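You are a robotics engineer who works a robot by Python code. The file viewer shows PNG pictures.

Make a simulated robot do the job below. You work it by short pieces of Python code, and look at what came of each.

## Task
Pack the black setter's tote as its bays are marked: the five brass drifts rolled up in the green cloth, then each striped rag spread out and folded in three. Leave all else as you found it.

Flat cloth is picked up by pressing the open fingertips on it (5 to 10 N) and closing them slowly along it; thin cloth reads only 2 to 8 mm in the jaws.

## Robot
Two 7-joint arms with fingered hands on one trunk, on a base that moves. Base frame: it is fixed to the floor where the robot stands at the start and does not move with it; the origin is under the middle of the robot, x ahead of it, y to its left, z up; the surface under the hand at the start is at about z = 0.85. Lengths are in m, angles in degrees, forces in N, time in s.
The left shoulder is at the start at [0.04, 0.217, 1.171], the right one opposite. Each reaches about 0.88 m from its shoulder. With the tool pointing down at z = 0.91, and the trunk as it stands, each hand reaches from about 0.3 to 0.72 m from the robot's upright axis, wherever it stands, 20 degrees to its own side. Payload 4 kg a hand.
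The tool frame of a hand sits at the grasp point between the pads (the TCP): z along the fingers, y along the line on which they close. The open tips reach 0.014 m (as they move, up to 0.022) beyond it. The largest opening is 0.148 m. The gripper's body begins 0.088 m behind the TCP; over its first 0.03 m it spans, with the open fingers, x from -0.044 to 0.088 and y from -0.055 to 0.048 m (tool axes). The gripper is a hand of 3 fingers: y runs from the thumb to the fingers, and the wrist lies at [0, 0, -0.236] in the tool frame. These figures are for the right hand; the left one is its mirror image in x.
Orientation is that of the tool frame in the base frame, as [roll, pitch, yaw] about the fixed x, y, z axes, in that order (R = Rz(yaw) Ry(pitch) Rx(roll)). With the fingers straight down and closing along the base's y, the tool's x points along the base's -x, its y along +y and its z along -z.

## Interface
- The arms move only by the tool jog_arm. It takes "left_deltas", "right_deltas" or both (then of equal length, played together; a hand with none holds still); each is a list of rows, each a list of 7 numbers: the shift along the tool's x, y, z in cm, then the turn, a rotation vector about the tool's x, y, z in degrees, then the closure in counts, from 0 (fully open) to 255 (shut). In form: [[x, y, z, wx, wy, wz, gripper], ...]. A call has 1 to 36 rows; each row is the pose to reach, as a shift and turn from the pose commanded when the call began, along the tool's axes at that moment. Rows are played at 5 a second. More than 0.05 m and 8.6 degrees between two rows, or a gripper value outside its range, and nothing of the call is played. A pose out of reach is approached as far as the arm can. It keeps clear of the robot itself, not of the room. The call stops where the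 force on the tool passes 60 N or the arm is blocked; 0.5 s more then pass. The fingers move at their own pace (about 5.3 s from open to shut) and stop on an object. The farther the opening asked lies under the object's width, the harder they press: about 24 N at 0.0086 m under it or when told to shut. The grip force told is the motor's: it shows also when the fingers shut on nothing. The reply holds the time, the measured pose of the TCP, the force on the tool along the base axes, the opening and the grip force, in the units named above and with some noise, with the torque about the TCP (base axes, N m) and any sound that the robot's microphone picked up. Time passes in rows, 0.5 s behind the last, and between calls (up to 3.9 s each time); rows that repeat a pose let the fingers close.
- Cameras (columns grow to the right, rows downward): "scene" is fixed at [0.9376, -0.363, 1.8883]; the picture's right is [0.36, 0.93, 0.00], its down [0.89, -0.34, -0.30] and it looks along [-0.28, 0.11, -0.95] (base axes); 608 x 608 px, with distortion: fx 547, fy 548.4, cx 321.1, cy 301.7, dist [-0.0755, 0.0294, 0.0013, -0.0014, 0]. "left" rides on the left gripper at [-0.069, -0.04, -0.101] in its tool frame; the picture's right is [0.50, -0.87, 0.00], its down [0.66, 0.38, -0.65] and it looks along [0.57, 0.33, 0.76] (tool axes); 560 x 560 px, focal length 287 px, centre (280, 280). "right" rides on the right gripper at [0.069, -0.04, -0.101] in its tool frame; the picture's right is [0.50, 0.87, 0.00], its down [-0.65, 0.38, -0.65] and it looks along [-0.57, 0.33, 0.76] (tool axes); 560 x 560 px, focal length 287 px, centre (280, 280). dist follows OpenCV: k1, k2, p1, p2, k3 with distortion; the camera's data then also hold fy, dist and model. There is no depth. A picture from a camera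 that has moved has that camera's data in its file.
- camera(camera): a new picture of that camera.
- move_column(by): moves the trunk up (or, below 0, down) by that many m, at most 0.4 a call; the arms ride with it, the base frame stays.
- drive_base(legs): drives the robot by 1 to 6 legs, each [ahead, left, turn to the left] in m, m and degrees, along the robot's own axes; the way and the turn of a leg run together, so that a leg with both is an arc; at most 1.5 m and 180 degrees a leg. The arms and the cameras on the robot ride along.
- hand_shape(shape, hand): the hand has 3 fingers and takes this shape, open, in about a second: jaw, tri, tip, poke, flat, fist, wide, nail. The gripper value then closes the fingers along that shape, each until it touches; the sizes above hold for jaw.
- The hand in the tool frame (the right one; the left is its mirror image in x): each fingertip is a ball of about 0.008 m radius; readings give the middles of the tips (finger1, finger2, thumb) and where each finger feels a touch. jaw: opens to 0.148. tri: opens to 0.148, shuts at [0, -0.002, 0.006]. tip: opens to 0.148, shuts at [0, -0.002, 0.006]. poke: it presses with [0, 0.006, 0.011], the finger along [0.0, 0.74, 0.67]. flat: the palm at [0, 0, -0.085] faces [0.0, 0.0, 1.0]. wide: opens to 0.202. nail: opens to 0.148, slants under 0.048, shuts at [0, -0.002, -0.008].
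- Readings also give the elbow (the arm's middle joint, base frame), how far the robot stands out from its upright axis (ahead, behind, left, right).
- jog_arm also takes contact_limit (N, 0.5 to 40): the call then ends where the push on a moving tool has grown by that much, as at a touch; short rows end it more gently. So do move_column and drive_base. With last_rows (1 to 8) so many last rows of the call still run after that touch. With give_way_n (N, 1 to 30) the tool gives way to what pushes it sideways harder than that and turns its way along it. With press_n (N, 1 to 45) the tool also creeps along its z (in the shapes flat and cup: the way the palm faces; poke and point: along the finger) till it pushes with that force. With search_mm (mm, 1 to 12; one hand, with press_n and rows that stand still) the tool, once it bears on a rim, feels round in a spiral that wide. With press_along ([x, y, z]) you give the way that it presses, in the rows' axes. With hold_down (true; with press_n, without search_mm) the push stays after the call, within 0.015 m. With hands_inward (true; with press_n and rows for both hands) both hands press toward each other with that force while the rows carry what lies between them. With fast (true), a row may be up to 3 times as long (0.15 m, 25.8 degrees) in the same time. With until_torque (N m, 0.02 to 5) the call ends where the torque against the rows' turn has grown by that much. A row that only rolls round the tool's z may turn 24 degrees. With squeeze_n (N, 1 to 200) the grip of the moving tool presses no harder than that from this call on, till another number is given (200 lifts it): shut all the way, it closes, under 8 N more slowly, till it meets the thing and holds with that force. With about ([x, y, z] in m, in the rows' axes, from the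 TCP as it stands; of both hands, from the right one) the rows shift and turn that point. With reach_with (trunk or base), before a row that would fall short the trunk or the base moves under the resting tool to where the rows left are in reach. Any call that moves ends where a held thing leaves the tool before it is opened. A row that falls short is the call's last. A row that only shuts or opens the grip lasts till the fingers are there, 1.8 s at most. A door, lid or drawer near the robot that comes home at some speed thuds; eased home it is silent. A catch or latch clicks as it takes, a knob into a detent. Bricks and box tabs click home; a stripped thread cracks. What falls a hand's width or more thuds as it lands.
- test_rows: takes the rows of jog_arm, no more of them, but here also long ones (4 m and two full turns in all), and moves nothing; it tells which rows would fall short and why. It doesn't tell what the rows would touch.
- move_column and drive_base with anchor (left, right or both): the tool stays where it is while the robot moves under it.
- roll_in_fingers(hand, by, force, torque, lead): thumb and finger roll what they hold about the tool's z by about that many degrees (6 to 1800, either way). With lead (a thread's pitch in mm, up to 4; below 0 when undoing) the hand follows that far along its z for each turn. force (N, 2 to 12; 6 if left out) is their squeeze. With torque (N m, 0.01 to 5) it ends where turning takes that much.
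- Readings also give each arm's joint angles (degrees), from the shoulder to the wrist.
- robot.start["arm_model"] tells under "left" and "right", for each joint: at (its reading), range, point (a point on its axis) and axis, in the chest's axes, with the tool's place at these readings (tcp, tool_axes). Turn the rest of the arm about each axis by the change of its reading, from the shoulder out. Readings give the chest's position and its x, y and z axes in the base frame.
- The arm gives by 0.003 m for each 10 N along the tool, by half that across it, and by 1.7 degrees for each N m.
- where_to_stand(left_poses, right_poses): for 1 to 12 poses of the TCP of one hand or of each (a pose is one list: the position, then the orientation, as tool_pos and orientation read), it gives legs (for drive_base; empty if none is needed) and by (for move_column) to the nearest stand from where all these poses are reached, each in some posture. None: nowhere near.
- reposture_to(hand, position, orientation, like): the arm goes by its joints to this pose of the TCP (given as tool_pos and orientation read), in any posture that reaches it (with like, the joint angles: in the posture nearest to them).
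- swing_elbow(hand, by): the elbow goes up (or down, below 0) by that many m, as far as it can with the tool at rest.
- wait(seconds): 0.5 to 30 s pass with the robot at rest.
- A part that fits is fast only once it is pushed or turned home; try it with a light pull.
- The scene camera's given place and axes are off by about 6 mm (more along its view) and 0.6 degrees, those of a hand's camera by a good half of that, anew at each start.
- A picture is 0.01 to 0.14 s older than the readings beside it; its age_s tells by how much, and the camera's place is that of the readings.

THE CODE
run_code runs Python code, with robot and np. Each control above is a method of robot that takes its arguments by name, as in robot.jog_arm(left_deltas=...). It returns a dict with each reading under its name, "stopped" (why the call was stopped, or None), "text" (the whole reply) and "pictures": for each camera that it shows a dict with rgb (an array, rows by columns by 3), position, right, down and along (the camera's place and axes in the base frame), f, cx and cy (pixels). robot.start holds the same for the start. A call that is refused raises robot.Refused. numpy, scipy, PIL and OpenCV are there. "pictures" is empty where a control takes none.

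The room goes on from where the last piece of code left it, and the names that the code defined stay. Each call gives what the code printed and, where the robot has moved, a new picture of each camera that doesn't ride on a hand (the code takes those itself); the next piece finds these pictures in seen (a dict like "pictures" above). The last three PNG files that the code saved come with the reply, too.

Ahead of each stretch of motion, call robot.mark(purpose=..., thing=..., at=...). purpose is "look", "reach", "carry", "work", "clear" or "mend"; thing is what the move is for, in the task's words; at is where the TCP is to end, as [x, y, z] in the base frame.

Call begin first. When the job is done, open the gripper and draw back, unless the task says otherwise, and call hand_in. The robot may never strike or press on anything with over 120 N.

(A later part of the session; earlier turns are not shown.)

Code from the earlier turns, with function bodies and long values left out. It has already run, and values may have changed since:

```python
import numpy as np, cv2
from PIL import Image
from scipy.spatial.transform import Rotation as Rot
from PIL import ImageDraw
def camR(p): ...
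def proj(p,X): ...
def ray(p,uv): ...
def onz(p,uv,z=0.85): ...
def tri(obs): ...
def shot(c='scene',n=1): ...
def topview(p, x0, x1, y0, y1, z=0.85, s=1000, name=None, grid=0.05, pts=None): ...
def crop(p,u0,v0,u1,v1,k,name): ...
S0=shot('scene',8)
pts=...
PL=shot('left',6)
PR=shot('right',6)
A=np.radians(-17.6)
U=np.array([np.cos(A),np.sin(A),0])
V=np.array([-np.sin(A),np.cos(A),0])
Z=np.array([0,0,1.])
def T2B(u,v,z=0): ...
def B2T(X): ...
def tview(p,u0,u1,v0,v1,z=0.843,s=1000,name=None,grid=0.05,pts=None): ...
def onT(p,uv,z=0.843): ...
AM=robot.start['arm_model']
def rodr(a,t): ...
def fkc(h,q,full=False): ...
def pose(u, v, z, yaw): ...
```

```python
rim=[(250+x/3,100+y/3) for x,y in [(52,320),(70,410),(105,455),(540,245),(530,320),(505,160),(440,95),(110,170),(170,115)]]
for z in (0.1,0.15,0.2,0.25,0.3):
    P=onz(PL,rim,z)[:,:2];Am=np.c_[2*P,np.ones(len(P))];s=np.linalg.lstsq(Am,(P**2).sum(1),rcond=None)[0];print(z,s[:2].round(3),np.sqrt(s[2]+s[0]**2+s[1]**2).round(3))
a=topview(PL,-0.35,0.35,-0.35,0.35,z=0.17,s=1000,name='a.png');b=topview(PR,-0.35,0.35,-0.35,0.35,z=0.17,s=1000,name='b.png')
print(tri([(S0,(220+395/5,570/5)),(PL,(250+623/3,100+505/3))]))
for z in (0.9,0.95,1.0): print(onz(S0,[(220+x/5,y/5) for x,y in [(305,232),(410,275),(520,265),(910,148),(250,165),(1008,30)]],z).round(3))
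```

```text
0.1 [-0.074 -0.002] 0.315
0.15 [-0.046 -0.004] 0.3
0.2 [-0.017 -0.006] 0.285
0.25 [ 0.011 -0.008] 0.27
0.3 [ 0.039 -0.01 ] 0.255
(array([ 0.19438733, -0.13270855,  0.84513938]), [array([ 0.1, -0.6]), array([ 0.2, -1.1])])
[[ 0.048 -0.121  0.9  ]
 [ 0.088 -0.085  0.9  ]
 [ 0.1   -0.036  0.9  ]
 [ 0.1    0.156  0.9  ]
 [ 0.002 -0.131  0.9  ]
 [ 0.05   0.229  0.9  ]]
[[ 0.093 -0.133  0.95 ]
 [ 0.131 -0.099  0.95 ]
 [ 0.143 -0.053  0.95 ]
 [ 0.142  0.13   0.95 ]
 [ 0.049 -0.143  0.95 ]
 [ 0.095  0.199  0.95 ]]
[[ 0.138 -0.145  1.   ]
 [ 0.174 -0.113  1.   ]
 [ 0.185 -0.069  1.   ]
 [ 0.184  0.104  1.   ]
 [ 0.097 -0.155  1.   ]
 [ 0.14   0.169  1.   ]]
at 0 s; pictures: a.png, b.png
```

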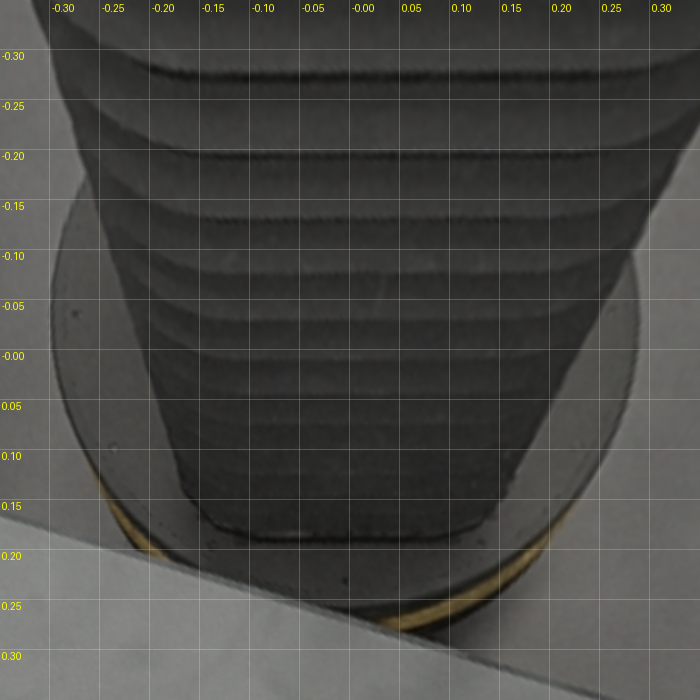

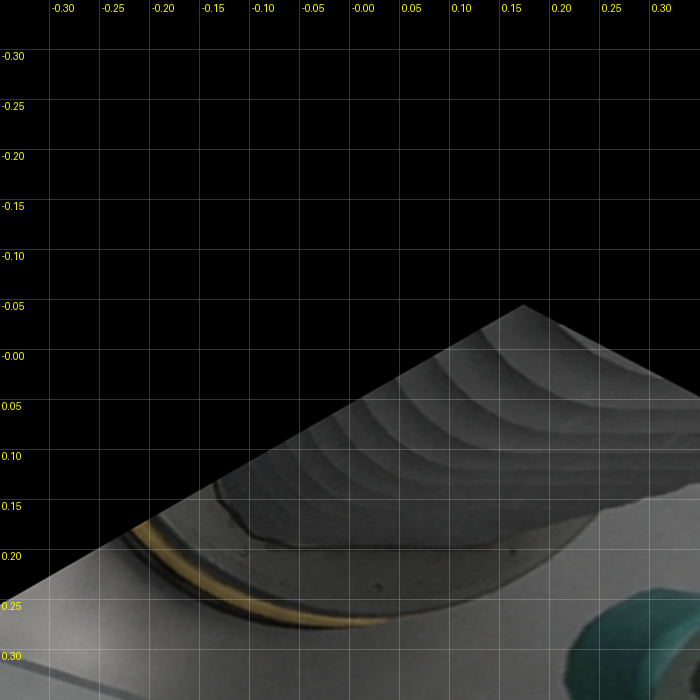

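```python
from scipy.optimize import least_squares
from scipy.spatial.transform import Slerp
ST={k:v for k,v in robot.start.items()}
LOG=[]
def upd(r,show=True,h=None):
    ST.update({k:v for k,v in r.items() if k!='pictures'}); LOG.append({k:v for k,v in r.items() if k!='pictures'})
    if show: rep(r,h)
    return r
def Rof(h): return Rot.from_euler('xyz',ST[h+'_orientation'],degrees=True).as_matrix()
def Pof(h): return np.array(ST[h+'_tool_pos'],float)
TB=np.stack([U,V,Z],1)
def PT(h): return B2T(Pof(h))
def RT(h): return TB.T@Rof(h)
def tipsT(h): return np.array(ST[h+'_fingertips'])@RT(h).T+PT(h)
def baseT():
    x,y,hd=ST['robot x, y, heading']; p=B2T([x,y,0]); return np.array([p[0],p[1],hd-np.degrees(A)])
def rep(r,h=None):
    print('t',r.get('clock'),'stopped:',r.get('stopped'),'| base',baseT().round(3),'chest z',ST['chest position'][2])
    for k in ([h] if h else ['left','right']):
        R=RT(k);print(' ',k,'P',PT(k).round(4),'z',R[:,2].round(2),'yaw',round(np.degrees(np.arctan2(R[1,1],R[0,1])),1),'F',B2T(ST[k+'_wrist_force']).round(1),'gap',ST[k+'_finger_gap'],'grip',ST[k+'_grip_force'],'q',ST[k+'_joint angles'])
    for l in r.get('text','').split('\n'):
        if not any(l.startswith(s) for s in ('clock','left_tool','right_tool','left_ori','right_ori','left_wrist_force:','right_wrist_force:','left_ft_torque:','right_ft_torque:','left_finger_gap','right_finger_gap','left_grip_force','right_grip_force','left_shape','right_shape','left_fingertips','right_fingertips','left_joint','right_joint','left_elbow','right_elbow','trunk travel','robot x','stands out','chest ')): print('   >',l)
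def ori(yaw,tilt=0,tdir=0):
    # table frame: tool y points to azimuth yaw, fingers down; then fingers tilted by tilt towards azimuth tdir
    y=np.array([np.cos(np.radians(yaw)),np.sin(np.radians(yaw)),0]);R=np.stack([np.cross(y,-Z),y,-Z],1)
    d=np.array([np.cos(np.radians(tdir)),np.sin(np.radians(tdir)),0])
    return rodr(np.cross(-Z,d),np.radians(tilt))@R
def ik(h,P,R,stand,q0,cz=1.17,w=0.002):
    c,s=np.cos(np.radians(stand[2])),np.sin(np.radians(stand[2]));C=np.array([[c,-s,0],[s,c,0],[0,0,1]])
    Pc=C.T@(np.array(P)-[stand[0],stand[1],cz]);Rc=C.T@R;rg=np.array(AM[h]['range'])
    def f(q):
        X,Rt=fkc(h,q);return np.r_[(X-Pc)*100,Rot.from_matrix(Rt@Rc.T).as_rotvec()*30,w*(q-q0)]
    q0=np.clip(np.array(q0,float),rg[:,0]+3.1,rg[:,1]-3.1)
    s=least_squares(f,q0,bounds=(rg[:,0]+3,rg[:,1]-3),max_nfev=60);return s.x,np.linalg.norm(s.fun[:3])*10,np.degrees(np.linalg.norm(s.fun[3:6])/30)
def ikpath(h,wps,stand,q0,n=8,cz=1.17):
    q=np.array(q0,float)
    for (P0,y0),(P1,y1) in zip(wps[:-1],wps[1:]):
        worst=0
        for t in np.linspace(0,1,n+1)[1:]:
            q,e,er=ik(h,np.array(P0)*(1-t)+np.array(P1)*t,ori(y0*(1-t)+y1*t),stand,q,cz);worst=max(worst,e)
        print(P1,y1,q.round(0),round(e,1),round(er,1),'worst',round(worst,1))
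    return q
sA=(0.187,-0.06,-50)
tg=(0.724,-0.275,0.86)
ikpath('left',[((0.476,-0.40,1.05),40),((0.565,0.3,0.85),90),(tg,0),((0.74,0.168,0.85),0),(tg,0),((0.707,-0.06,0.85),88),(tg,0),((0.959,0.275,0.85),0),(tg,0)],sA,AM['left']['at'])
print()
ikpath('left',[((0.476,-0.40,1.05),40),((0.565,0.3,0.85),90),(tg,180),((0.74,0.168,0.85),180),(tg,180),((0.707,-0.06,0.85),88),(tg,180),((0.959,0.275,0.85),180),(tg,180)],sA,AM['left']['at'])
```

```text
(0.565, 0.3, 0.85) 90 [ -63.   20.   80.  133. -161.  137. -119.] 0.0 0.0 worst 79.1
(0.724, -0.275, 0.86) 0 [  59.   41.  -55.   95. -161.  132. -135.] 0.0 0.0 worst 13.2
(0.74, 0.168, 0.85) 0 [  29.  114.  -73.  118. -101.   52. -137.] 0.0 0.0 worst 0.0
(0.724, -0.275, 0.86) 0 [  65.   44.  -65.   95. -149.  122. -126.] 0.0 0.0 worst 0.0
(0.707, -0.06, 0.85) 88 [  20.   70.  -23.  125. -149.  123.  -43.] 0.0 0.0 worst 0.0
(0.724, -0.275, 0.86) 0 [  65.   44.  -65.   95. -150.  122. -126.] 0.0 0.0 worst 0.0
(0.959, 0.275, 0.85) 0 [  10.  100.  -50.   71.  -90.   62. -169.] 36.6 10.1 worst 36.6
(0.724, -0.275, 0.86) 0 [  59.   41.  -54.   95. -161.  132. -135.] 0.0 0.0 worst 15.8

(0.565, 0.3, 0.85) 90 [ -63.   20.   80.  133. -161.  137. -119.] 0.0 0.0 worst 79.1
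(0.724, -0.275, 0.86) 180 [  59.   41.  -54.   95. -161.  132.   45.] 0.0 0.0 worst 13.2
(0.74, 0.168, 0.85) 180 [  28.  114.  -72.  118. -101.   52.   43.] 0.0 0.0 worst 0.0
(0.724, -0.275, 0.86) 180 [  65.   44.  -65.   95. -149.  122.   54.] 0.0 0.0 worst 0.0
(0.707, -0.06, 0.85) 88 [  60.   80.  -74.  125. -132.   99.  -27.] 0.0 0.0 worst 0.0
(0.724, -0.275, 0.86) 180 [  65.   44.  -65.   95. -150.  122.   53.] 0.0 0.0 worst 0.0
(0.959, 0.275, 0.85) 180 [  46.   85.  -62.   38. -107.   93.  -27.] 0.0 0.0 worst 0.0
(0.724, -0.275, 0.86) 180 [  68.   45.  -69.   95. -145.  118.   57.] 0.0 0.0 worst 0.0
at 0 s; pictures: none, as the robot has not moved
```

```python
G={'left':0,'right':0}
def dense(wps,blend=0.4,n=40):
    # wps: list of (P,R,g); returns dense arrays with rounded corners
    P=np.array([w[0] for w in wps],float);m=len(wps)-1
    s=np.linspace(0,m,m*n+1)
    Pd=np.stack([np.interp(s,np.arange(m+1),P[:,k]) for k in range(3)],1)
    L=np.linalg.norm(np.diff(P,axis=0),axis=1)
    for i in range(1,m):
        if min(L[i-1],L[i])<1e-6: continue
        d=blend*min(L[i-1],L[i]);a=d/L[i-1];b=d/L[i]
        p0=P[i]+(P[i-1]-P[i])*a;p2=P[i]+(P[i+1]-P[i])*b
        for j in np.where((s>=i-a)&(s<=i+b))[0]:
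            t=0.5*(s[j]-(i-a))/a if s[j]<=i else 0.5+0.5*(s[j]-i)/b
            Pd[j]=(1-t)**2*p0+2*t*(1-t)*P[i]+t*t*p2
    Rd=Slerp(np.arange(m+1),Rot.from_matrix([w[1] for w in wps]))(s)
    g=np.interp(s,np.arange(m+1),[w[2] for w in wps])
    return s,Pd,Rd,g
def plan(paths,v=0.04,w=7.5,blend=0.4,ramp=2.0,hold=0,gr=10,vend=None):
    D={}
    for h,wps in paths.items():
        full=[(PT(h),RT(h),G[h])]
        for x in wps:
            full.append((np.array(x[0],float) if x[0] is not None else full[-1][0], x[1] if len(x)>1 and x[1] is not None else full[-1][1], x[2] if len(x)>2 and x[2] is not None else full[-1][2]))
        D[h]=dense(full,blend)
    cost=None
    for h,(s,Pd,Rd,g) in D.items():
        vv=np.interp(s[1:],np.arange(len(v))+0.5,v) if np.ndim(v) else v
        c=np.maximum.reduce([np.linalg.norm(np.diff(Pd,axis=0),axis=1)/vv,np.degrees((Rd[1:]*Rd[:-1].inv()).magnitude())/w,np.abs(np.diff(g))/gr,np.full(len(s)-1,1e-6)])
        cost=c if cost is None else np.maximum(cost,c)
    C=np.r_[0,np.cumsum(cost)];tot=C[-1];r=min(ramp,tot);N=max(1,int(np.ceil(tot+r-1e-6)))
    t=np.arange(1,N+1)/N*(tot+r)
    c=np.where(t<r,t*t/(2*r+1e-9),np.where(t>tot,tot-(tot+r-t)**2/(2*r+1e-9),t-r/2))
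    out={}
    for h,(s,Pd,Rd,g) in D.items():
        si=np.clip(np.interp(c,C,s),0,s[-1]);si[-1]=s[-1]
        Pi=np.stack([np.interp(si,s,Pd[:,k]) for k in range(3)],1);Ri=Slerp(s,Rd)(si).as_matrix();gi=np.interp(si,s,g)
        out[h]=[(Pi[i],Ri[i],gi[i]) for i in range(N)]+[(Pi[-1],Ri[-1],gi[-1])]*hold
    return out
def torows(h,seq,P0=None,R0=None):
    P0=PT(h) if P0 is None else P0;R0=RT(h) if R0 is None else R0
    return [[*map(float,(R0.T@(P-P0)*100).round(3)),*map(float,np.degrees(Rot.from_matrix(R0.T@R).as_rotvec()).round(3)),int(round(g))] for P,R,g in seq]
def test(paths,**kw):
    o=plan(paths,**kw);N=len(next(iter(o.values())));idx=np.unique(np.linspace(0,N-1,min(N,36)).round().astype(int))
    r=robot.test_rows(**{h+'_deltas':torows(h,[s[i] for i in idx]) for h,s in o.items()});print(N,'rows;',r['text']);return r
def play(o,show=True,**jk):
    N=len(next(iter(o.values())));k=int(np.ceil(N/36));b=np.linspace(0,N,k+1).round().astype(int)
    for i in range(k):
        r=robot.jog_arm(**{h+'_deltas':torows(h,s[b[i]:b[i+1]]) for h,s in o.items()},**jk)
        for h,s in o.items(): G[h]=int(round(s[b[i+1]-1][2]))
        upd(r,show and (i==k-1 or bool(r['stopped'])),next(iter(o)) if len(o)==1 else None)
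        if r['stopped']: break
    return r
def go(paths,jk={},show=True,**kw): return play(plan(paths,**kw),show,**jk)
def mark(purpose,thing,P): robot.mark(purpose=purpose,thing=thing,at=[float(x) for x in T2B(*P).round(3)])
def save(p,name,k=2): Image.fromarray(p['rgb']).resize((p['rgb'].shape[1]*k,p['rgb'].shape[0]*k),Image.BICUBIC).save(name)
d3=np.array([0.565,0.301])
path={'left':[((0.54,0.27,0.98),ori(92),130),((0.565,0.301,0.915),ori(89),170)]}
test(path)
mark('reach','brass drift',(0.565,0.301,0.85))
upd(robot.hand_shape(shape='nail',hand='left'),h='left');print(ST['left_fingertips'])
r=go(path);print(ST['left_fingertips'],r['pictures'].keys())
PL=shot('left',3);save(PL,'a.png')
```

```text
19 rows; every row is in reach
left fingertips at the last pose, as now bent (base frame): [[0.709, 0.133, 0.911], [0.574, 0.179, 0.91], [0.602, 0.039, 0.91]]
t 0.9 stopped: None | base [ 5.00e-03 -2.00e-03  1.74e+01] chest z 1.1697
  left P [0.4336 0.1316 1.0491] z [ 0.  0. -1.] yaw 107.6 F [-0.2  0.4 -0.1] gap 0.1479 grip 0.1 q [102.2, 12.7, -84.8, 96.4, -117.7, 118.8, -45.3]
[[-0.071, 0.0414, 0.006], [0.0711, 0.0412, 0.0064], [0.0001, -0.0821, 0.006]]
t 6.1 stopped: None | base [ 5.00e-03 -2.00e-03  1.74e+01] chest z 1.1697
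  left P [0.5646 0.3012 0.9162] z [-0. -0. -1.] yaw 89.2 F [-0.6 -0.2  0. ] gap 0.0494 grip 0.1 q [92.1, 15.1, -98.3, 58.2, -115.7, 101.6, -97.3]
   > left joints allow a turn about the tool's z of: [70.0, -290.0]
[[-0.0277, 0.0157, -0.0073], [0.0278, 0.0158, -0.0069], [0.0013, -0.0327, -0.0073]] dict_keys([])
at 6 s; pictures: scene, a.png
```

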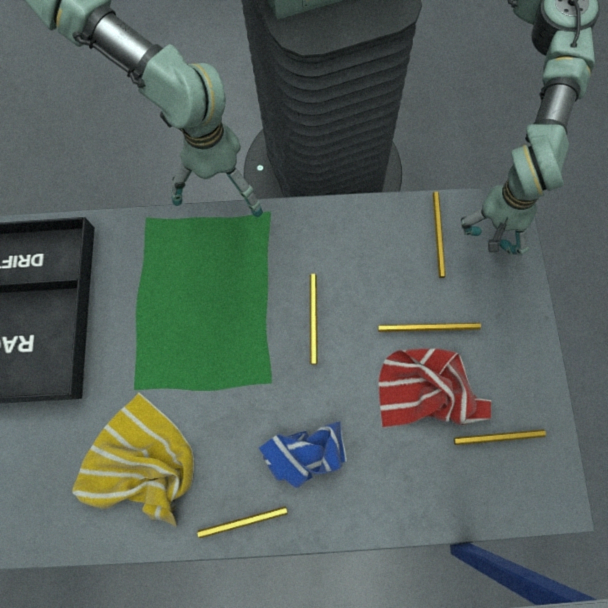

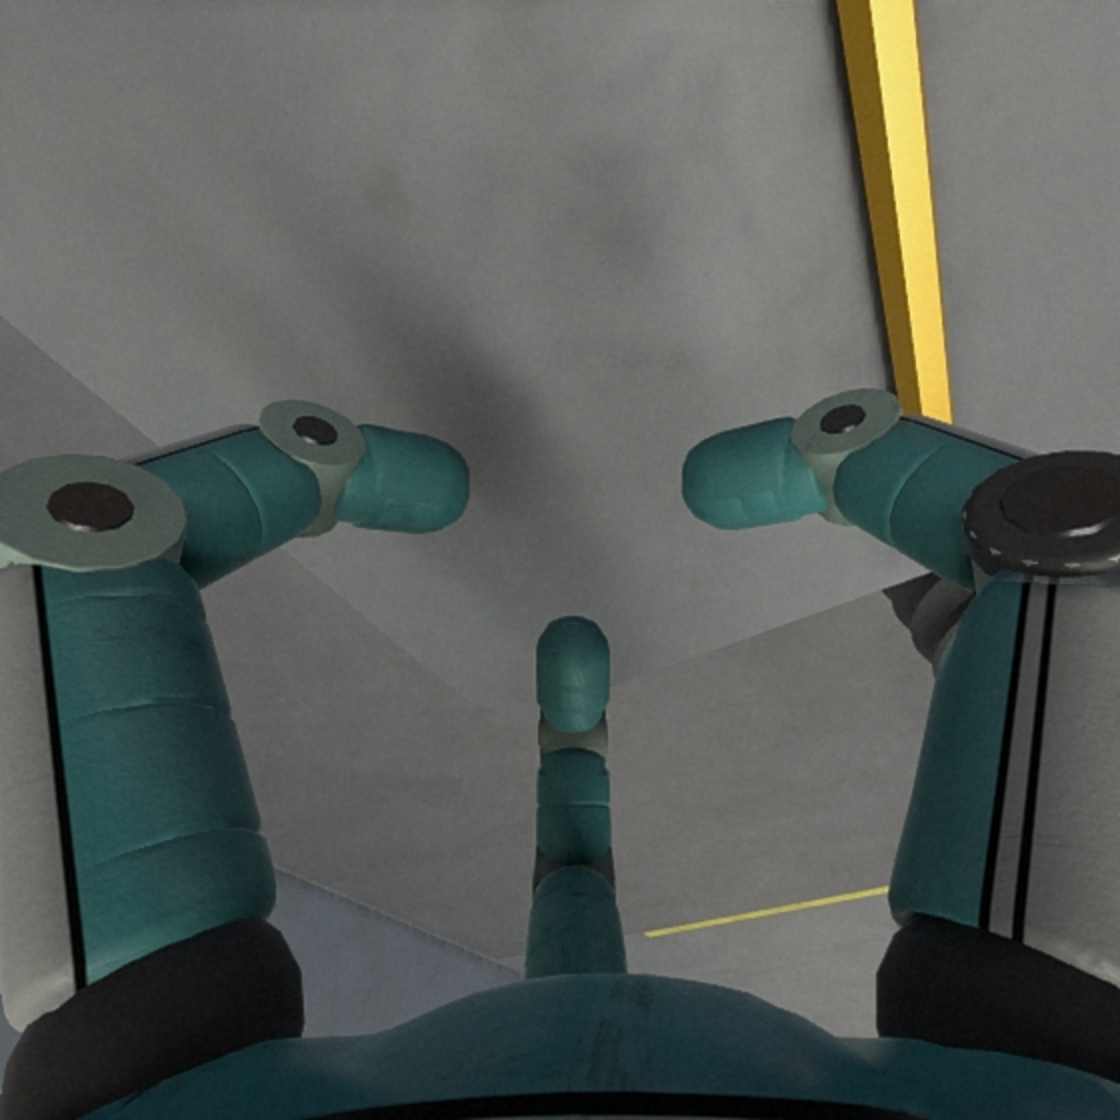

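```python
S1=shot('scene',6)
tview(S1,0.35,1.2,-0.8,0.5,s=1100,name='top.png',grid=0.1)
def rods(p,z=0.85,box=(0.4,1.15,-0.5,0.45),s=2000,minlen=0.05):
    im=tview(p,*box,z=z,s=s).astype(float);r,g,b=im[...,0],im[...,1],im[...,2]
    m=((r-b>45)&(g-b>25)&(r>=g*0.93)&(r<g*1.6)).astype(np.uint8)
    n,lab,st,ce=cv2.connectedComponentsWithStats(m);out=[]
    for i in range(1,n):
        if st[i,4]<200: continue
        yy,xx=np.nonzero(lab==i);Q=np.c_[box[0]+(yy+.5)/s,box[2]+(xx+.5)/s];c=Q.mean(0);w,vv=np.linalg.eigh(np.cov(Q.T));d=vv[:,1];t=(Q-c)@d;L=t.max()-t.min()
        W=np.sqrt(12*w[0])
        if L>minlen and W<0.03:
            c=c+d*(t.max()+t.min())/2;a=np.degrees(np.arctan2(d[1],d[0]));a=(a+45)%180-45;out.append((c.round(4),round(a,1),round(L,3),round(W,4)))
    return out
for p in (S0,S1):
    for x in rods(p): print(x)
    print()
print(rods(PL,box=(0.4,0.75,0.1,0.4)))
print(LOG[-1]['text'])
```

```text
(array([0.564 , 0.3004]), np.float64(-1.0), np.float64(0.193), np.float64(0.0116))
(array([ 0.7073, -0.0615]), np.float64(-2.7), np.float64(0.184), np.float64(0.0123))
(array([0.7394, 0.1665]), np.float64(88.1), np.float64(0.204), np.float64(0.0126))
(array([0.9583, 0.275 ]), np.float64(91.1), np.float64(0.175), np.float64(0.0119))
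(array([ 1.0784, -0.2082]), np.float64(101.8), np.float64(0.164), np.float64(0.0122))

(array([0.5395, 0.2095]), np.float64(-3.2), np.float64(0.194), np.float64(0.0123))
(array([ 0.7073, -0.0615]), np.float64(-2.7), np.float64(0.184), np.float64(0.0123))
(array([0.7394, 0.1665]), np.float64(88.1), np.float64(0.204), np.float64(0.0126))
(array([0.9583, 0.275 ]), np.float64(91.1), np.float64(0.175), np.float64(0.012))
(array([ 1.0784, -0.2081]), np.float64(101.8), np.float64(0.164), np.float64(0.0122))

[(array([0.5525, 0.2016]), np.float64(-2.1), np.float64(0.117), np.float64(0.0148))]
clock: 6.1
left_tool_pos: [0.6292, 0.1164, 0.9162]
left_orientation: [-179.9, -0.1, 161.6]
left_wrist_force: [-0.6, 0.0, 0.0]
left_ft_torque: [-0.02, -0.11, 0.01]
left_finger_gap: 0.0494
left_grip_force: 0.1
left_shape: nail
left_fingertips: [[-0.0277, 0.0157, -0.0073], [0.0278, 0.0158, -0.0069], [0.0013, -0.0327, -0.0073]]
left_joint angles: [92.1, 15.1, -98.3, 58.2, -115.7, 101.6, -97.3]
left_elbow: [0.4, 0.283, 1.179]
right_tool_pos: [0.4138, -0.3488, 1.0392]
right_orientation: [179.8, -0.2, 179.9]
right_wrist_force: [0.1, -0.4, 0.3]
right_ft_torque: [0.07, 0.02, 0.02]
right_finger_gap: 0.1479
right_grip_force: 0.1
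right_shape: jaw
right_fingertips: [[0.071, 0.0413, 0.0061], [-0.0706, 0.0408, 0.0059], [0.0005, -0.081, 0.0069]]
right_joint angles: [-29.8, 130.0, 25.6, 114.3, -84.3, 80.2, 105.1]
right_elbow: [0.185, -0.488, 1.369]
left joints allow a turn about the tool's z of: [70.0, -290.0]
trunk travel left (down, up): [-0.341, 0.164]
robot x, y, heading: [0.0037, -0.0037, -0.2]
stands out: [0.71, 0.28, 0.36, 0.57]
chest position: [0.0054, -0.0013, 1.1697]
chest axes: [[1.0, 0.0, -0.0046], [0.0, 1.0, 0.0011], [0.0046, -0.0011, 1.0]]
at 6 s; pictures: top.png
```

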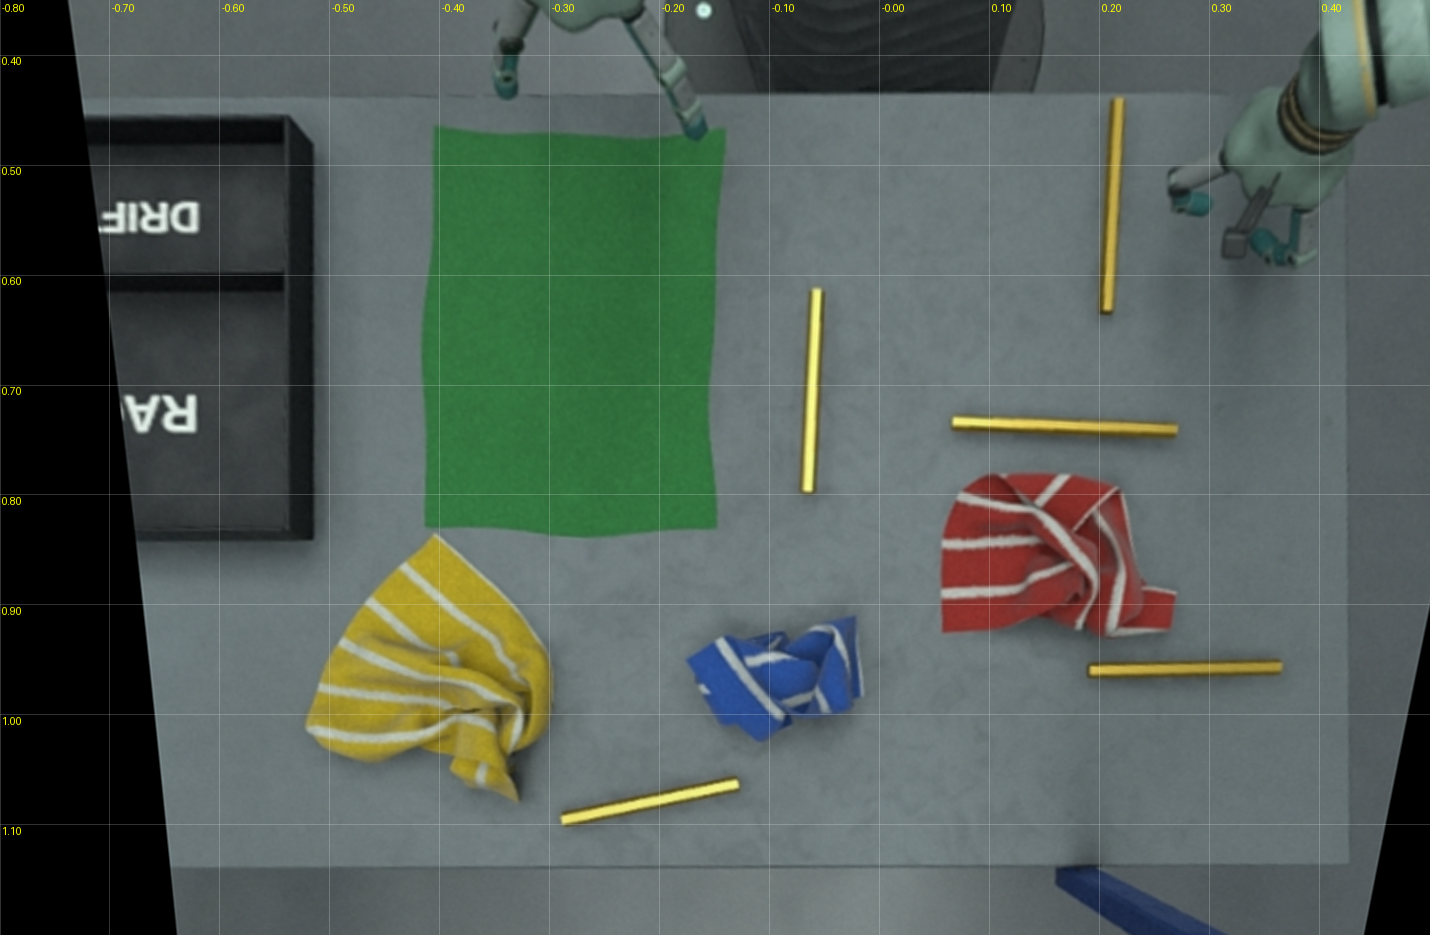

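```python
mark('reach','brass drift',(0.54,0.212,0.85))
r=go({'left':[((0.54,0.213,0.905),ori(87),172),((0.54,0.212,0.876),ori(87),176)]},v=0.03)
print(ST['left_fingertips'])
PL=shot('left',3)
def draw(p,Ps,name,k=2):
    I=Image.fromarray(p['rgb']).resize((p['rgb'].shape[1]*k,p['rgb'].shape[0]*k),Image.BICUBIC);D=ImageDraw.Draw(I)
    for u,v in proj(p,np.array(Ps)@TB.T): u=(u+.5)*k;v=(v+.5)*k;D.ellipse([u-4,v-4,u+4,v+4],outline=(255,0,255))
    I.save(name)
draw(PL,tipsT('left'),'a.png')
for z in (0.845,0.85,0.856,0.862): print(z,rods(PL,z=z,box=(0.4,0.75,0.1,0.3),minlen=0.02))
tview(PL,0.4,0.7,0.1,0.32,z=0.856,s=3000,name='b.png',grid=0.02,pts=tipsT('left'))
```

```text
t 7.7 stopped: None | base [ 5.00e-03 -2.00e-03  1.74e+01] chest z 1.1695
  left P [0.5392 0.2118 0.8765] z [ 0.  0. -1.] yaw 87.0 F [-0.   0.4  0.6] gap 0.0477 grip 0.0 q [87.4, 11.5, -96.3, 70.1, -120.8, 99.1, -82.2]
   > left joints allow a turn about the tool's z of: [90.0, -270.0]
[[-0.0274, 0.0152, -0.0081], [0.0267, 0.0149, -0.0082], [0.0003, -0.0317, -0.008]]
0.845 [(array([0.5248, 0.2106]), np.float64(-2.9), np.float64(0.225), np.float64(0.0147))]
0.85 [(array([0.5278, 0.209 ]), np.float64(-2.9), np.float64(0.216), np.float64(0.0141))]
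0.856 [(array([0.5315, 0.2071]), np.float64(-2.9), np.float64(0.206), np.float64(0.0134))]
0.862 [(array([0.535 , 0.2052]), np.float64(-2.9), np.float64(0.196), np.float64(0.0128))]
at 8 s; pictures: scene, a.png, b.png
```

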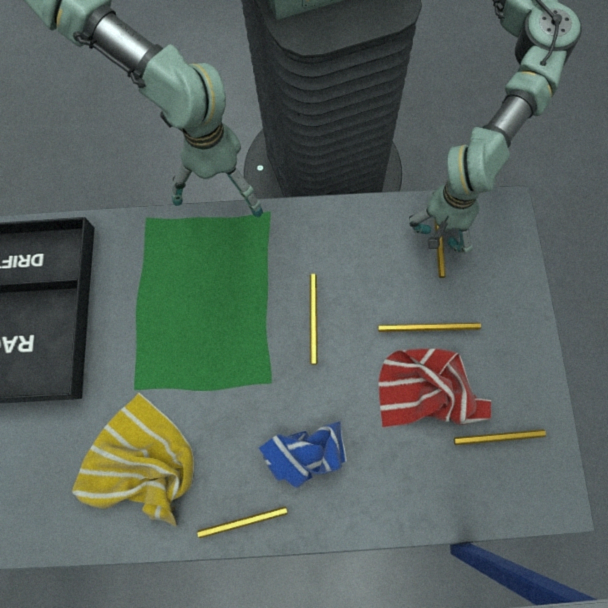

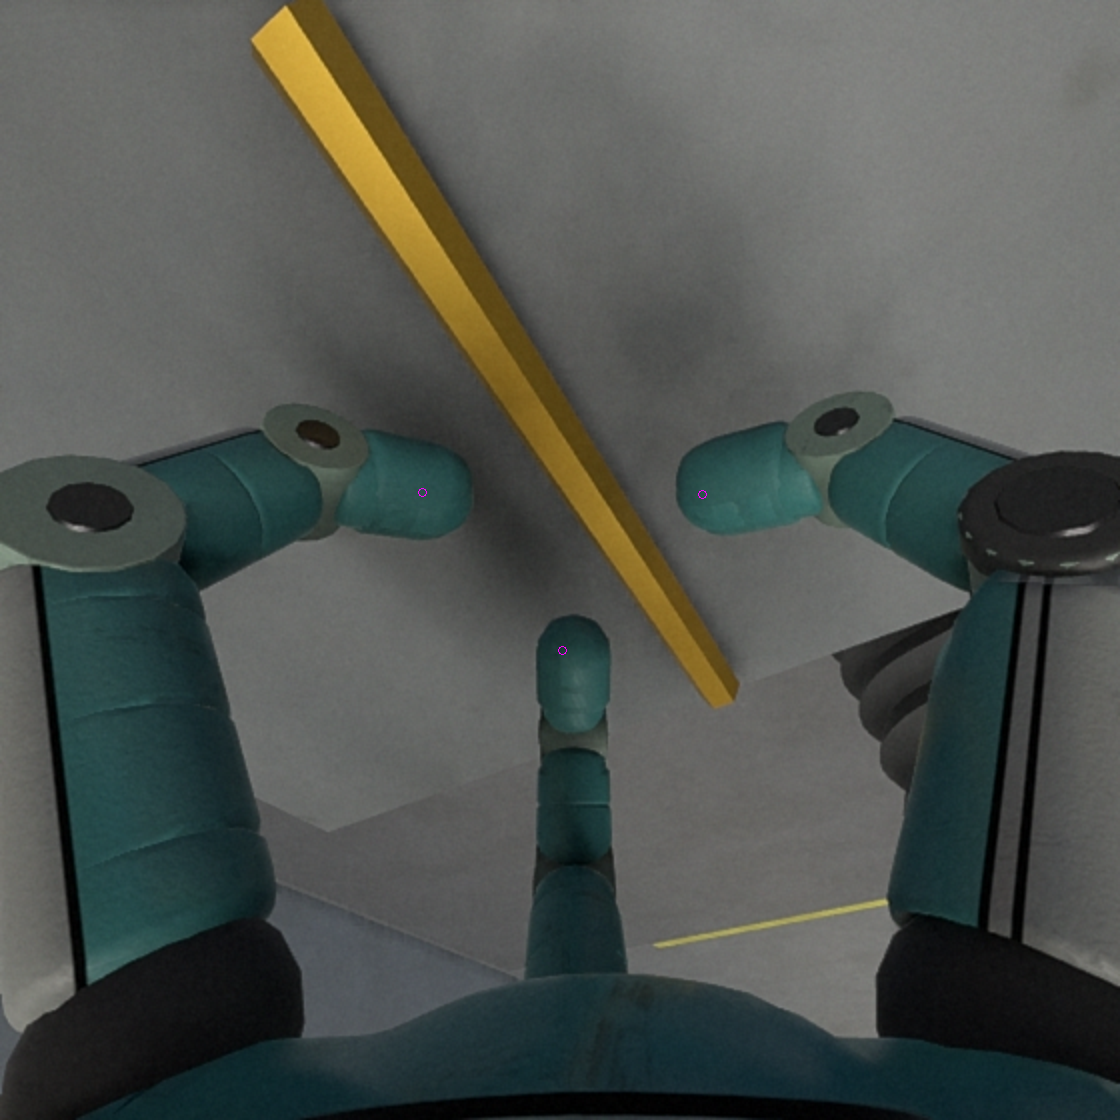

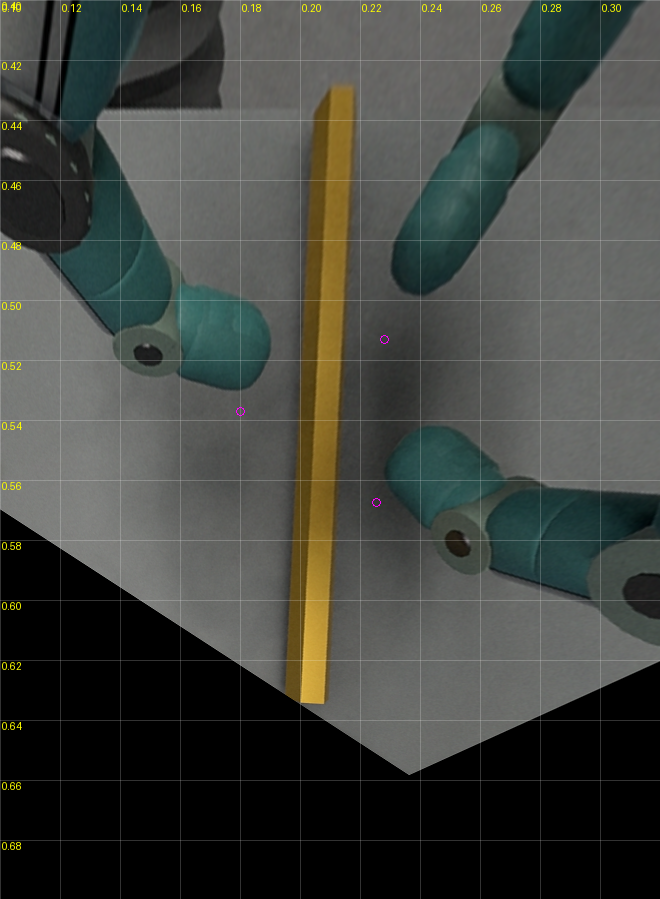

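```python
def still(hs,n,g=None,gs=None,show=True,**jk):
    hs=[hs] if isinstance(hs,str) else hs;a={}
    for h in hs:
        seq=gs if gs is not None else [G[h] if g is None else g]*n
        a[h+'_deltas']=[[0,0,0,0,0,0,int(x)] for x in seq];G[h]=int(seq[-1])
    return upd(robot.jog_arm(**a,**jk),show,hs[0] if len(hs)==1 else None)
r=go({'left':[((0.538,0.212,0.856),ori(87),185)]},v=0.012,ramp=1)
r=still('left',3,press_n=3)
print(tipsT('left').round(4))
```

```text
t 8.8 stopped: None | base [ 5.00e-03 -2.00e-03  1.74e+01] chest z 1.1695
  left P [0.5379 0.212  0.8558] z [ 0.  0. -1.] yaw 87.0 F [-0.8 -0.1  0.6] gap 0.0396 grip 0.1 q [85.4, 11.4, -96.7, 69.7, -121.5, 97.2, -81.5]
   > left joints allow a turn about the tool's z of: [90.0, -270.0]
t 9.8 stopped: None | base [ 5.00e-03 -2.00e-03  1.74e+01] chest z 1.1695
  left P [0.5379 0.2122 0.8528] z [ 0.  0. -1.] yaw 87.0 F [-0.7 -0.3 -0.1] gap 0.0398 grip 0.0 q [85.1, 11.4, -96.8, 69.5, -121.6, 96.9, -81.4]
   > left_mean force: [-0.47, 0.15, 0.28]
   > right_mean force: [0.03, -0.44, 0.17]
   > left joints allow a turn about the tool's z of: [90.0, -270.0]
[[0.5634 0.2246 0.8609]
 [0.5149 0.2272 0.8605]
 [0.5364 0.183  0.8619]]
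at 10 s; pictures: scene
```

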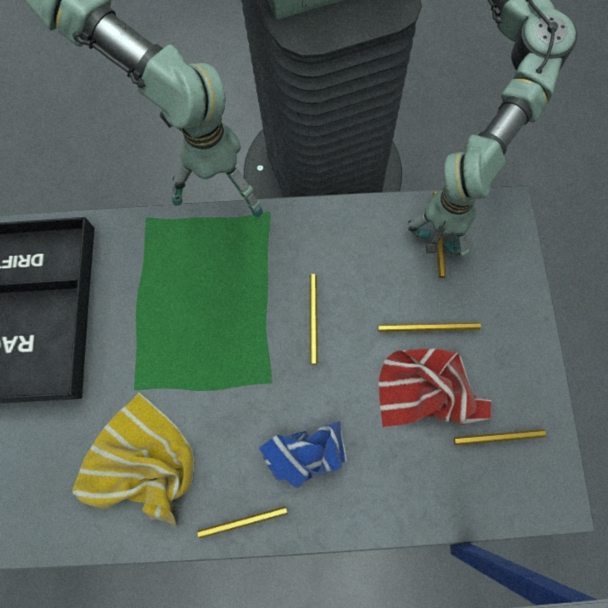

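```python
r=still('left',6,press_n=3)
print(tipsT('left').round(4))
```

```text
t 11.3 stopped: None | base [ 5.00e-03 -2.00e-03  1.74e+01] chest z 1.1696
  left P [0.5383 0.2118 0.8503] z [ 0.01  0.   -1.  ] yaw 87.0 F [-0.1  0.4  3.1] gap 0.0408 grip 0.0 q [84.9, 11.2, -96.9, 69.2, -121.7, 96.6, -81.4]
   > left_mean force: [-0.25, 0.4, 1.91]
   > left_touch: [[-0.0208, 0.0118, 0.0002], [0.0194, 0.0117, 0.0004], [0.0, -0.0296, -0.0003]]
   > right_mean force: [0.06, -0.41, 0.16]
   > left joints allow a turn about the tool's z of: [90.0, -270.0]
[[0.5637 0.2241 0.8585]
 [0.5153 0.2268 0.858 ]
 [0.5367 0.1826 0.8594]]
at 11 s; pictures: scene
```

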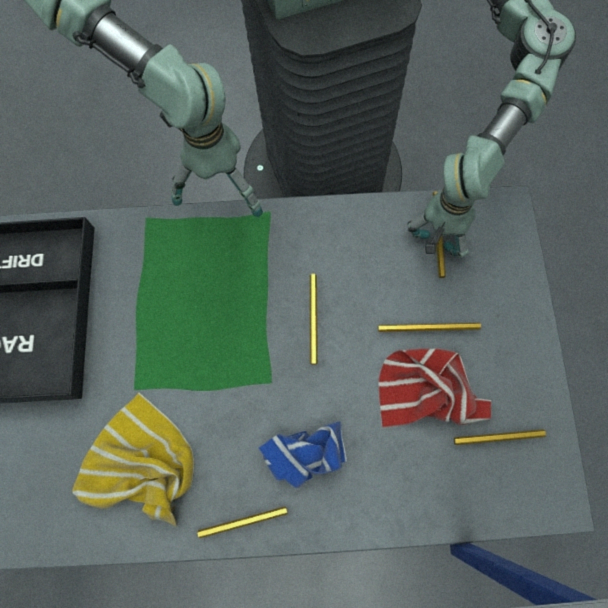

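```python
r=still('left',4,g=255,press_n=3,squeeze_n=10)
print(ST['left_fingertips'])
mark('carry','brass drift',(0.70,-0.275,0.855))
P=PT('left')
r=go({'left':[((P[0],P[1],0.875),ori(87),255)]},v=0.008,ramp=1)
print(ST['left_fingertips'],ST['left_ft_torque'])
PL=shot('left',2);save(PL,'a.png')
```

```text
t 14.3 stopped: None | base [ 5.00e-03 -2.00e-03  1.74e+01] chest z 1.1696
  left P [0.5379 0.2118 0.8506] z [ 0. -0. -1.] yaw 87.0 F [-0.1  0.6  3.1] gap 0.01 grip 10.2 q [84.9, 11.3, -96.8, 69.3, -121.6, 96.6, -81.4]
   > left_mean force: [-0.35, 0.42, 2.74]
   > left_touch: [[-0.0024, 0.0021, -0.0033], [0.0033, 0.003, -0.0039], [0.0001, -0.0151, -0.006]]
   > right_mean force: [0.05, -0.39, 0.2]
   > left joints allow a turn about the tool's z of: [90.0, -270.0]
[[-0.0067, 0.0033, -0.0075], [0.0063, 0.005, -0.0083], [0.0001, -0.02, -0.0079]]
t 15.9 stopped: None | base [ 5.00e-03 -2.00e-03  1.74e+01] chest z 1.1695
  left P [0.538  0.2117 0.8739] z [-0.01  0.   -1.  ] yaw 87.0 F [-0.4  0.5 -1.7] gap 0.0094 grip 5.5 q [87.5, 11.2, -97.0, 69.6, -120.1, 99.0, -82.5]
   > left_touch: [-, -, [0.0004, -0.0135, -0.0051]]
   > left joints allow a turn about the tool's z of: [90.0, -270.0]
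[[-0.006, 0.0044, -0.0082], [0.0062, 0.0052, -0.0083], [-0.0005, -0.0191, -0.0074]] [-0.09, -0.03, 0.01]
at 16 s; pictures: scene, a.png
```

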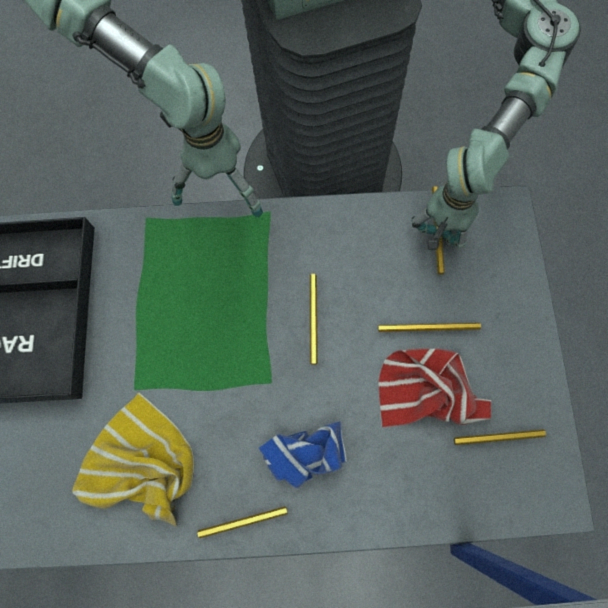

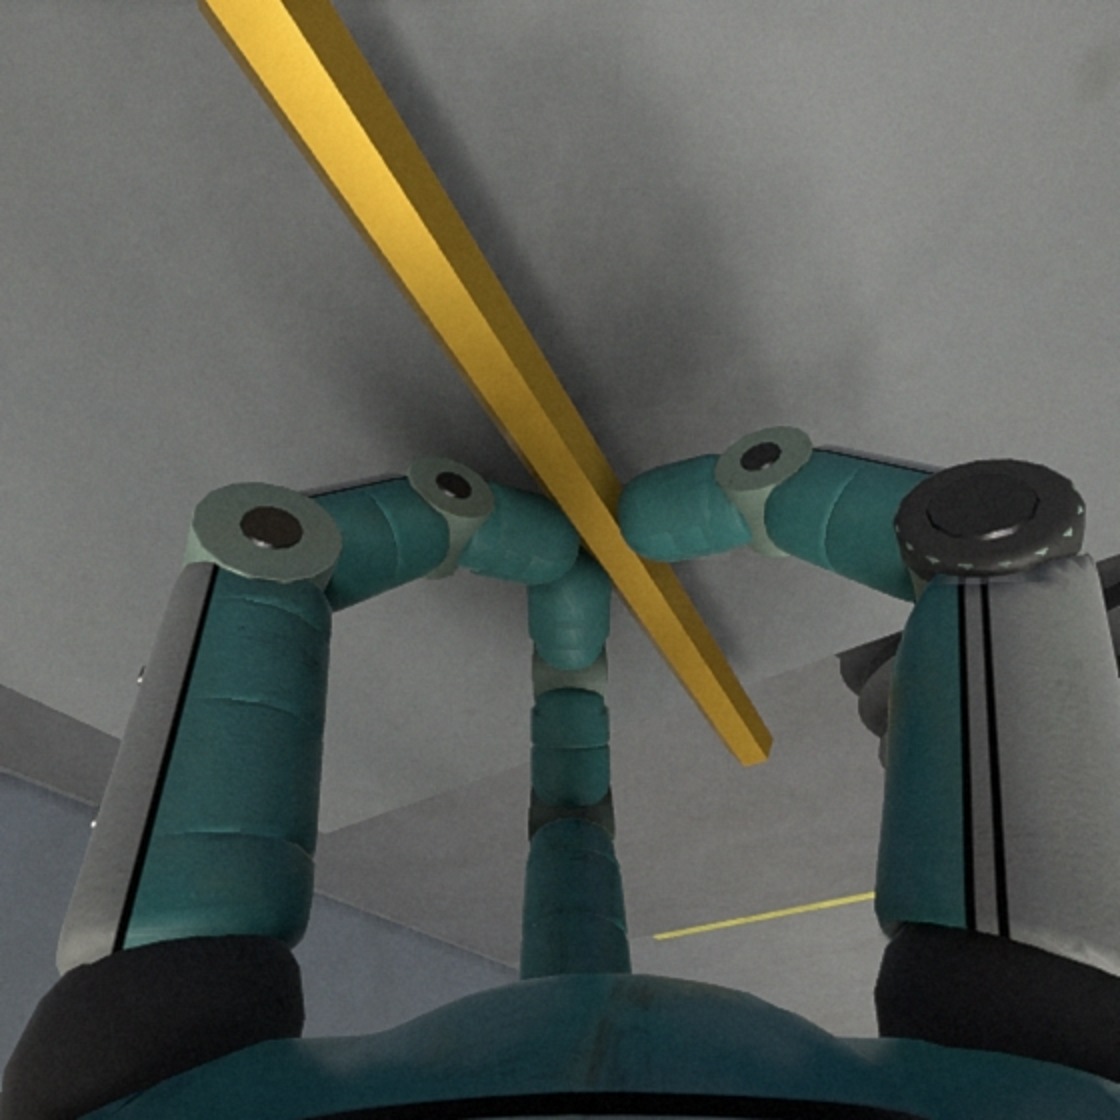

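```python
r=go({'left':[((0.538,0.212,0.90),ori(87),255),((0.53,0.19,0.95),ori(87),255)]},v=0.02,jk=dict(squeeze_n=18))
print(ST['left_fingertips'],ST['left_ft_torque'])
PL=shot('left',2);save(PL,'a.png')
```

```text
t 17.6 stopped: None | base [ 5.00e-03 -2.00e-03  1.74e+01] chest z 1.1695
  left P [0.5296 0.1907 0.9498] z [-0.   -0.01 -1.  ] yaw 87.0 F [-0.4  0.5 -2.2] gap 0.0094 grip 4.5 q [95.2, 11.0, -95.6, 74.0, -116.8, 104.8, -81.0]
   > left_touch: [-, -, [-0.0004, -0.0142, -0.005]]
   > left joints allow a turn about the tool's z of: [90.0, -270.0]
[[-0.006, 0.0044, -0.0082], [0.0062, 0.0052, -0.0083], [-0.0005, -0.0191, -0.0074]] [-0.1, -0.03, -0.01]
at 18 s; pictures: scene, a.png
```

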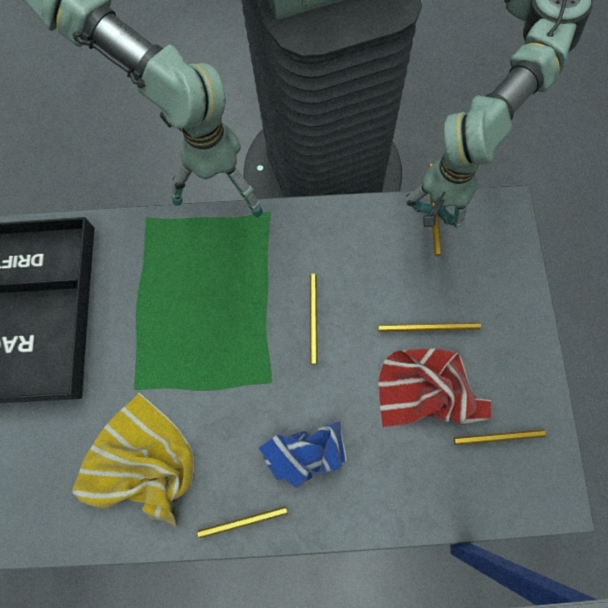

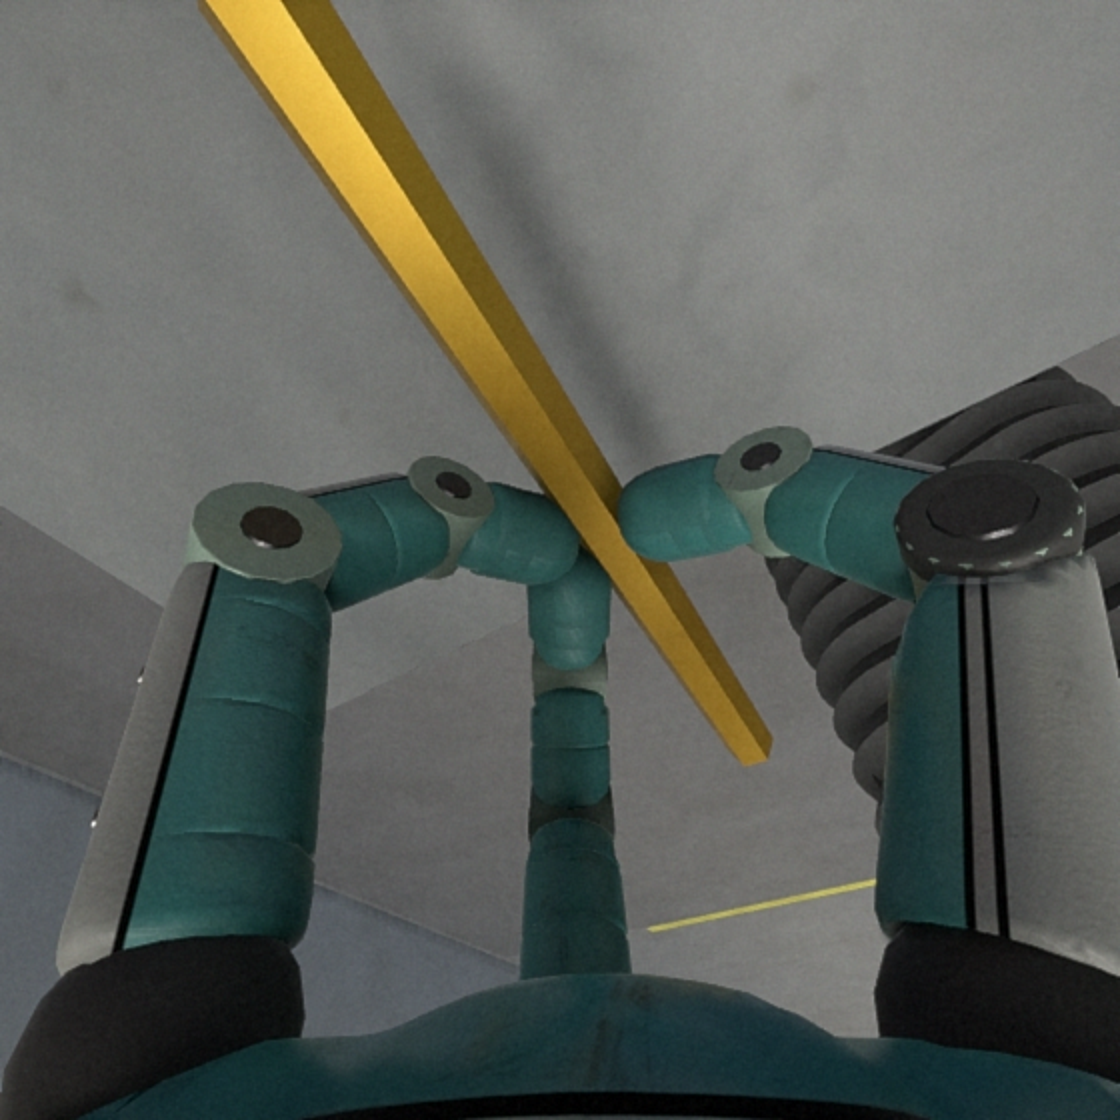

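```python
def leg(u,v,th,frm=None):
    b=baseT() if frm is None else frm;d=np.array([u-b[0],v-b[1]]);a=np.radians(b[2]);c,s=np.cos(a),np.sin(a)
    d=np.array([c*d[0]+s*d[1],-s*d[0]+c*d[1]]);t=np.radians(th-b[2])
    M=np.eye(2) if abs(t)<1e-4 else np.array([[np.sin(t),-(1-np.cos(t))],[1-np.cos(t),np.sin(t)]])/t
    x=np.linalg.solve(M,d);return [float(x[0]),float(x[1]),float(np.degrees(t))]
L=leg(0.182,-0.06,-50);print(L)
r=upd(robot.drive_base(legs=[L]))
PL=shot('left',2);save(PL,'a.png');PR=shot('right',3);save(PR,'b.png')
```

```text
[0.19758698290885263, -0.00582996826985398, -67.4]
t 20.8 stopped: None | base [  0.175  -0.058 -49.7  ] chest z 1.1695
  left P [ 0.5529 -0.4726  0.9498] z [ 0.   -0.01 -1.  ] yaw 19.4 F [ 0.3  0.4 -1.9] gap 0.0094 grip 4.6 q [95.2, 11.3, -95.6, 74.7, -117.0, 104.5, -80.5]
  right P [ 0.1739 -0.5971  1.0393] z [ 0.  0. -1.] yaw 40.0 F [-0.4 -0.4  0.2] gap 0.1479 grip 0.1 q [-29.6, 130.0, 25.6, 114.5, -84.3, 80.2, 105.3]
   > left_touch: [-, -, [-0.0013, -0.0133, -0.0051]]
at 21 s; pictures: scene, a.png, b.png
```

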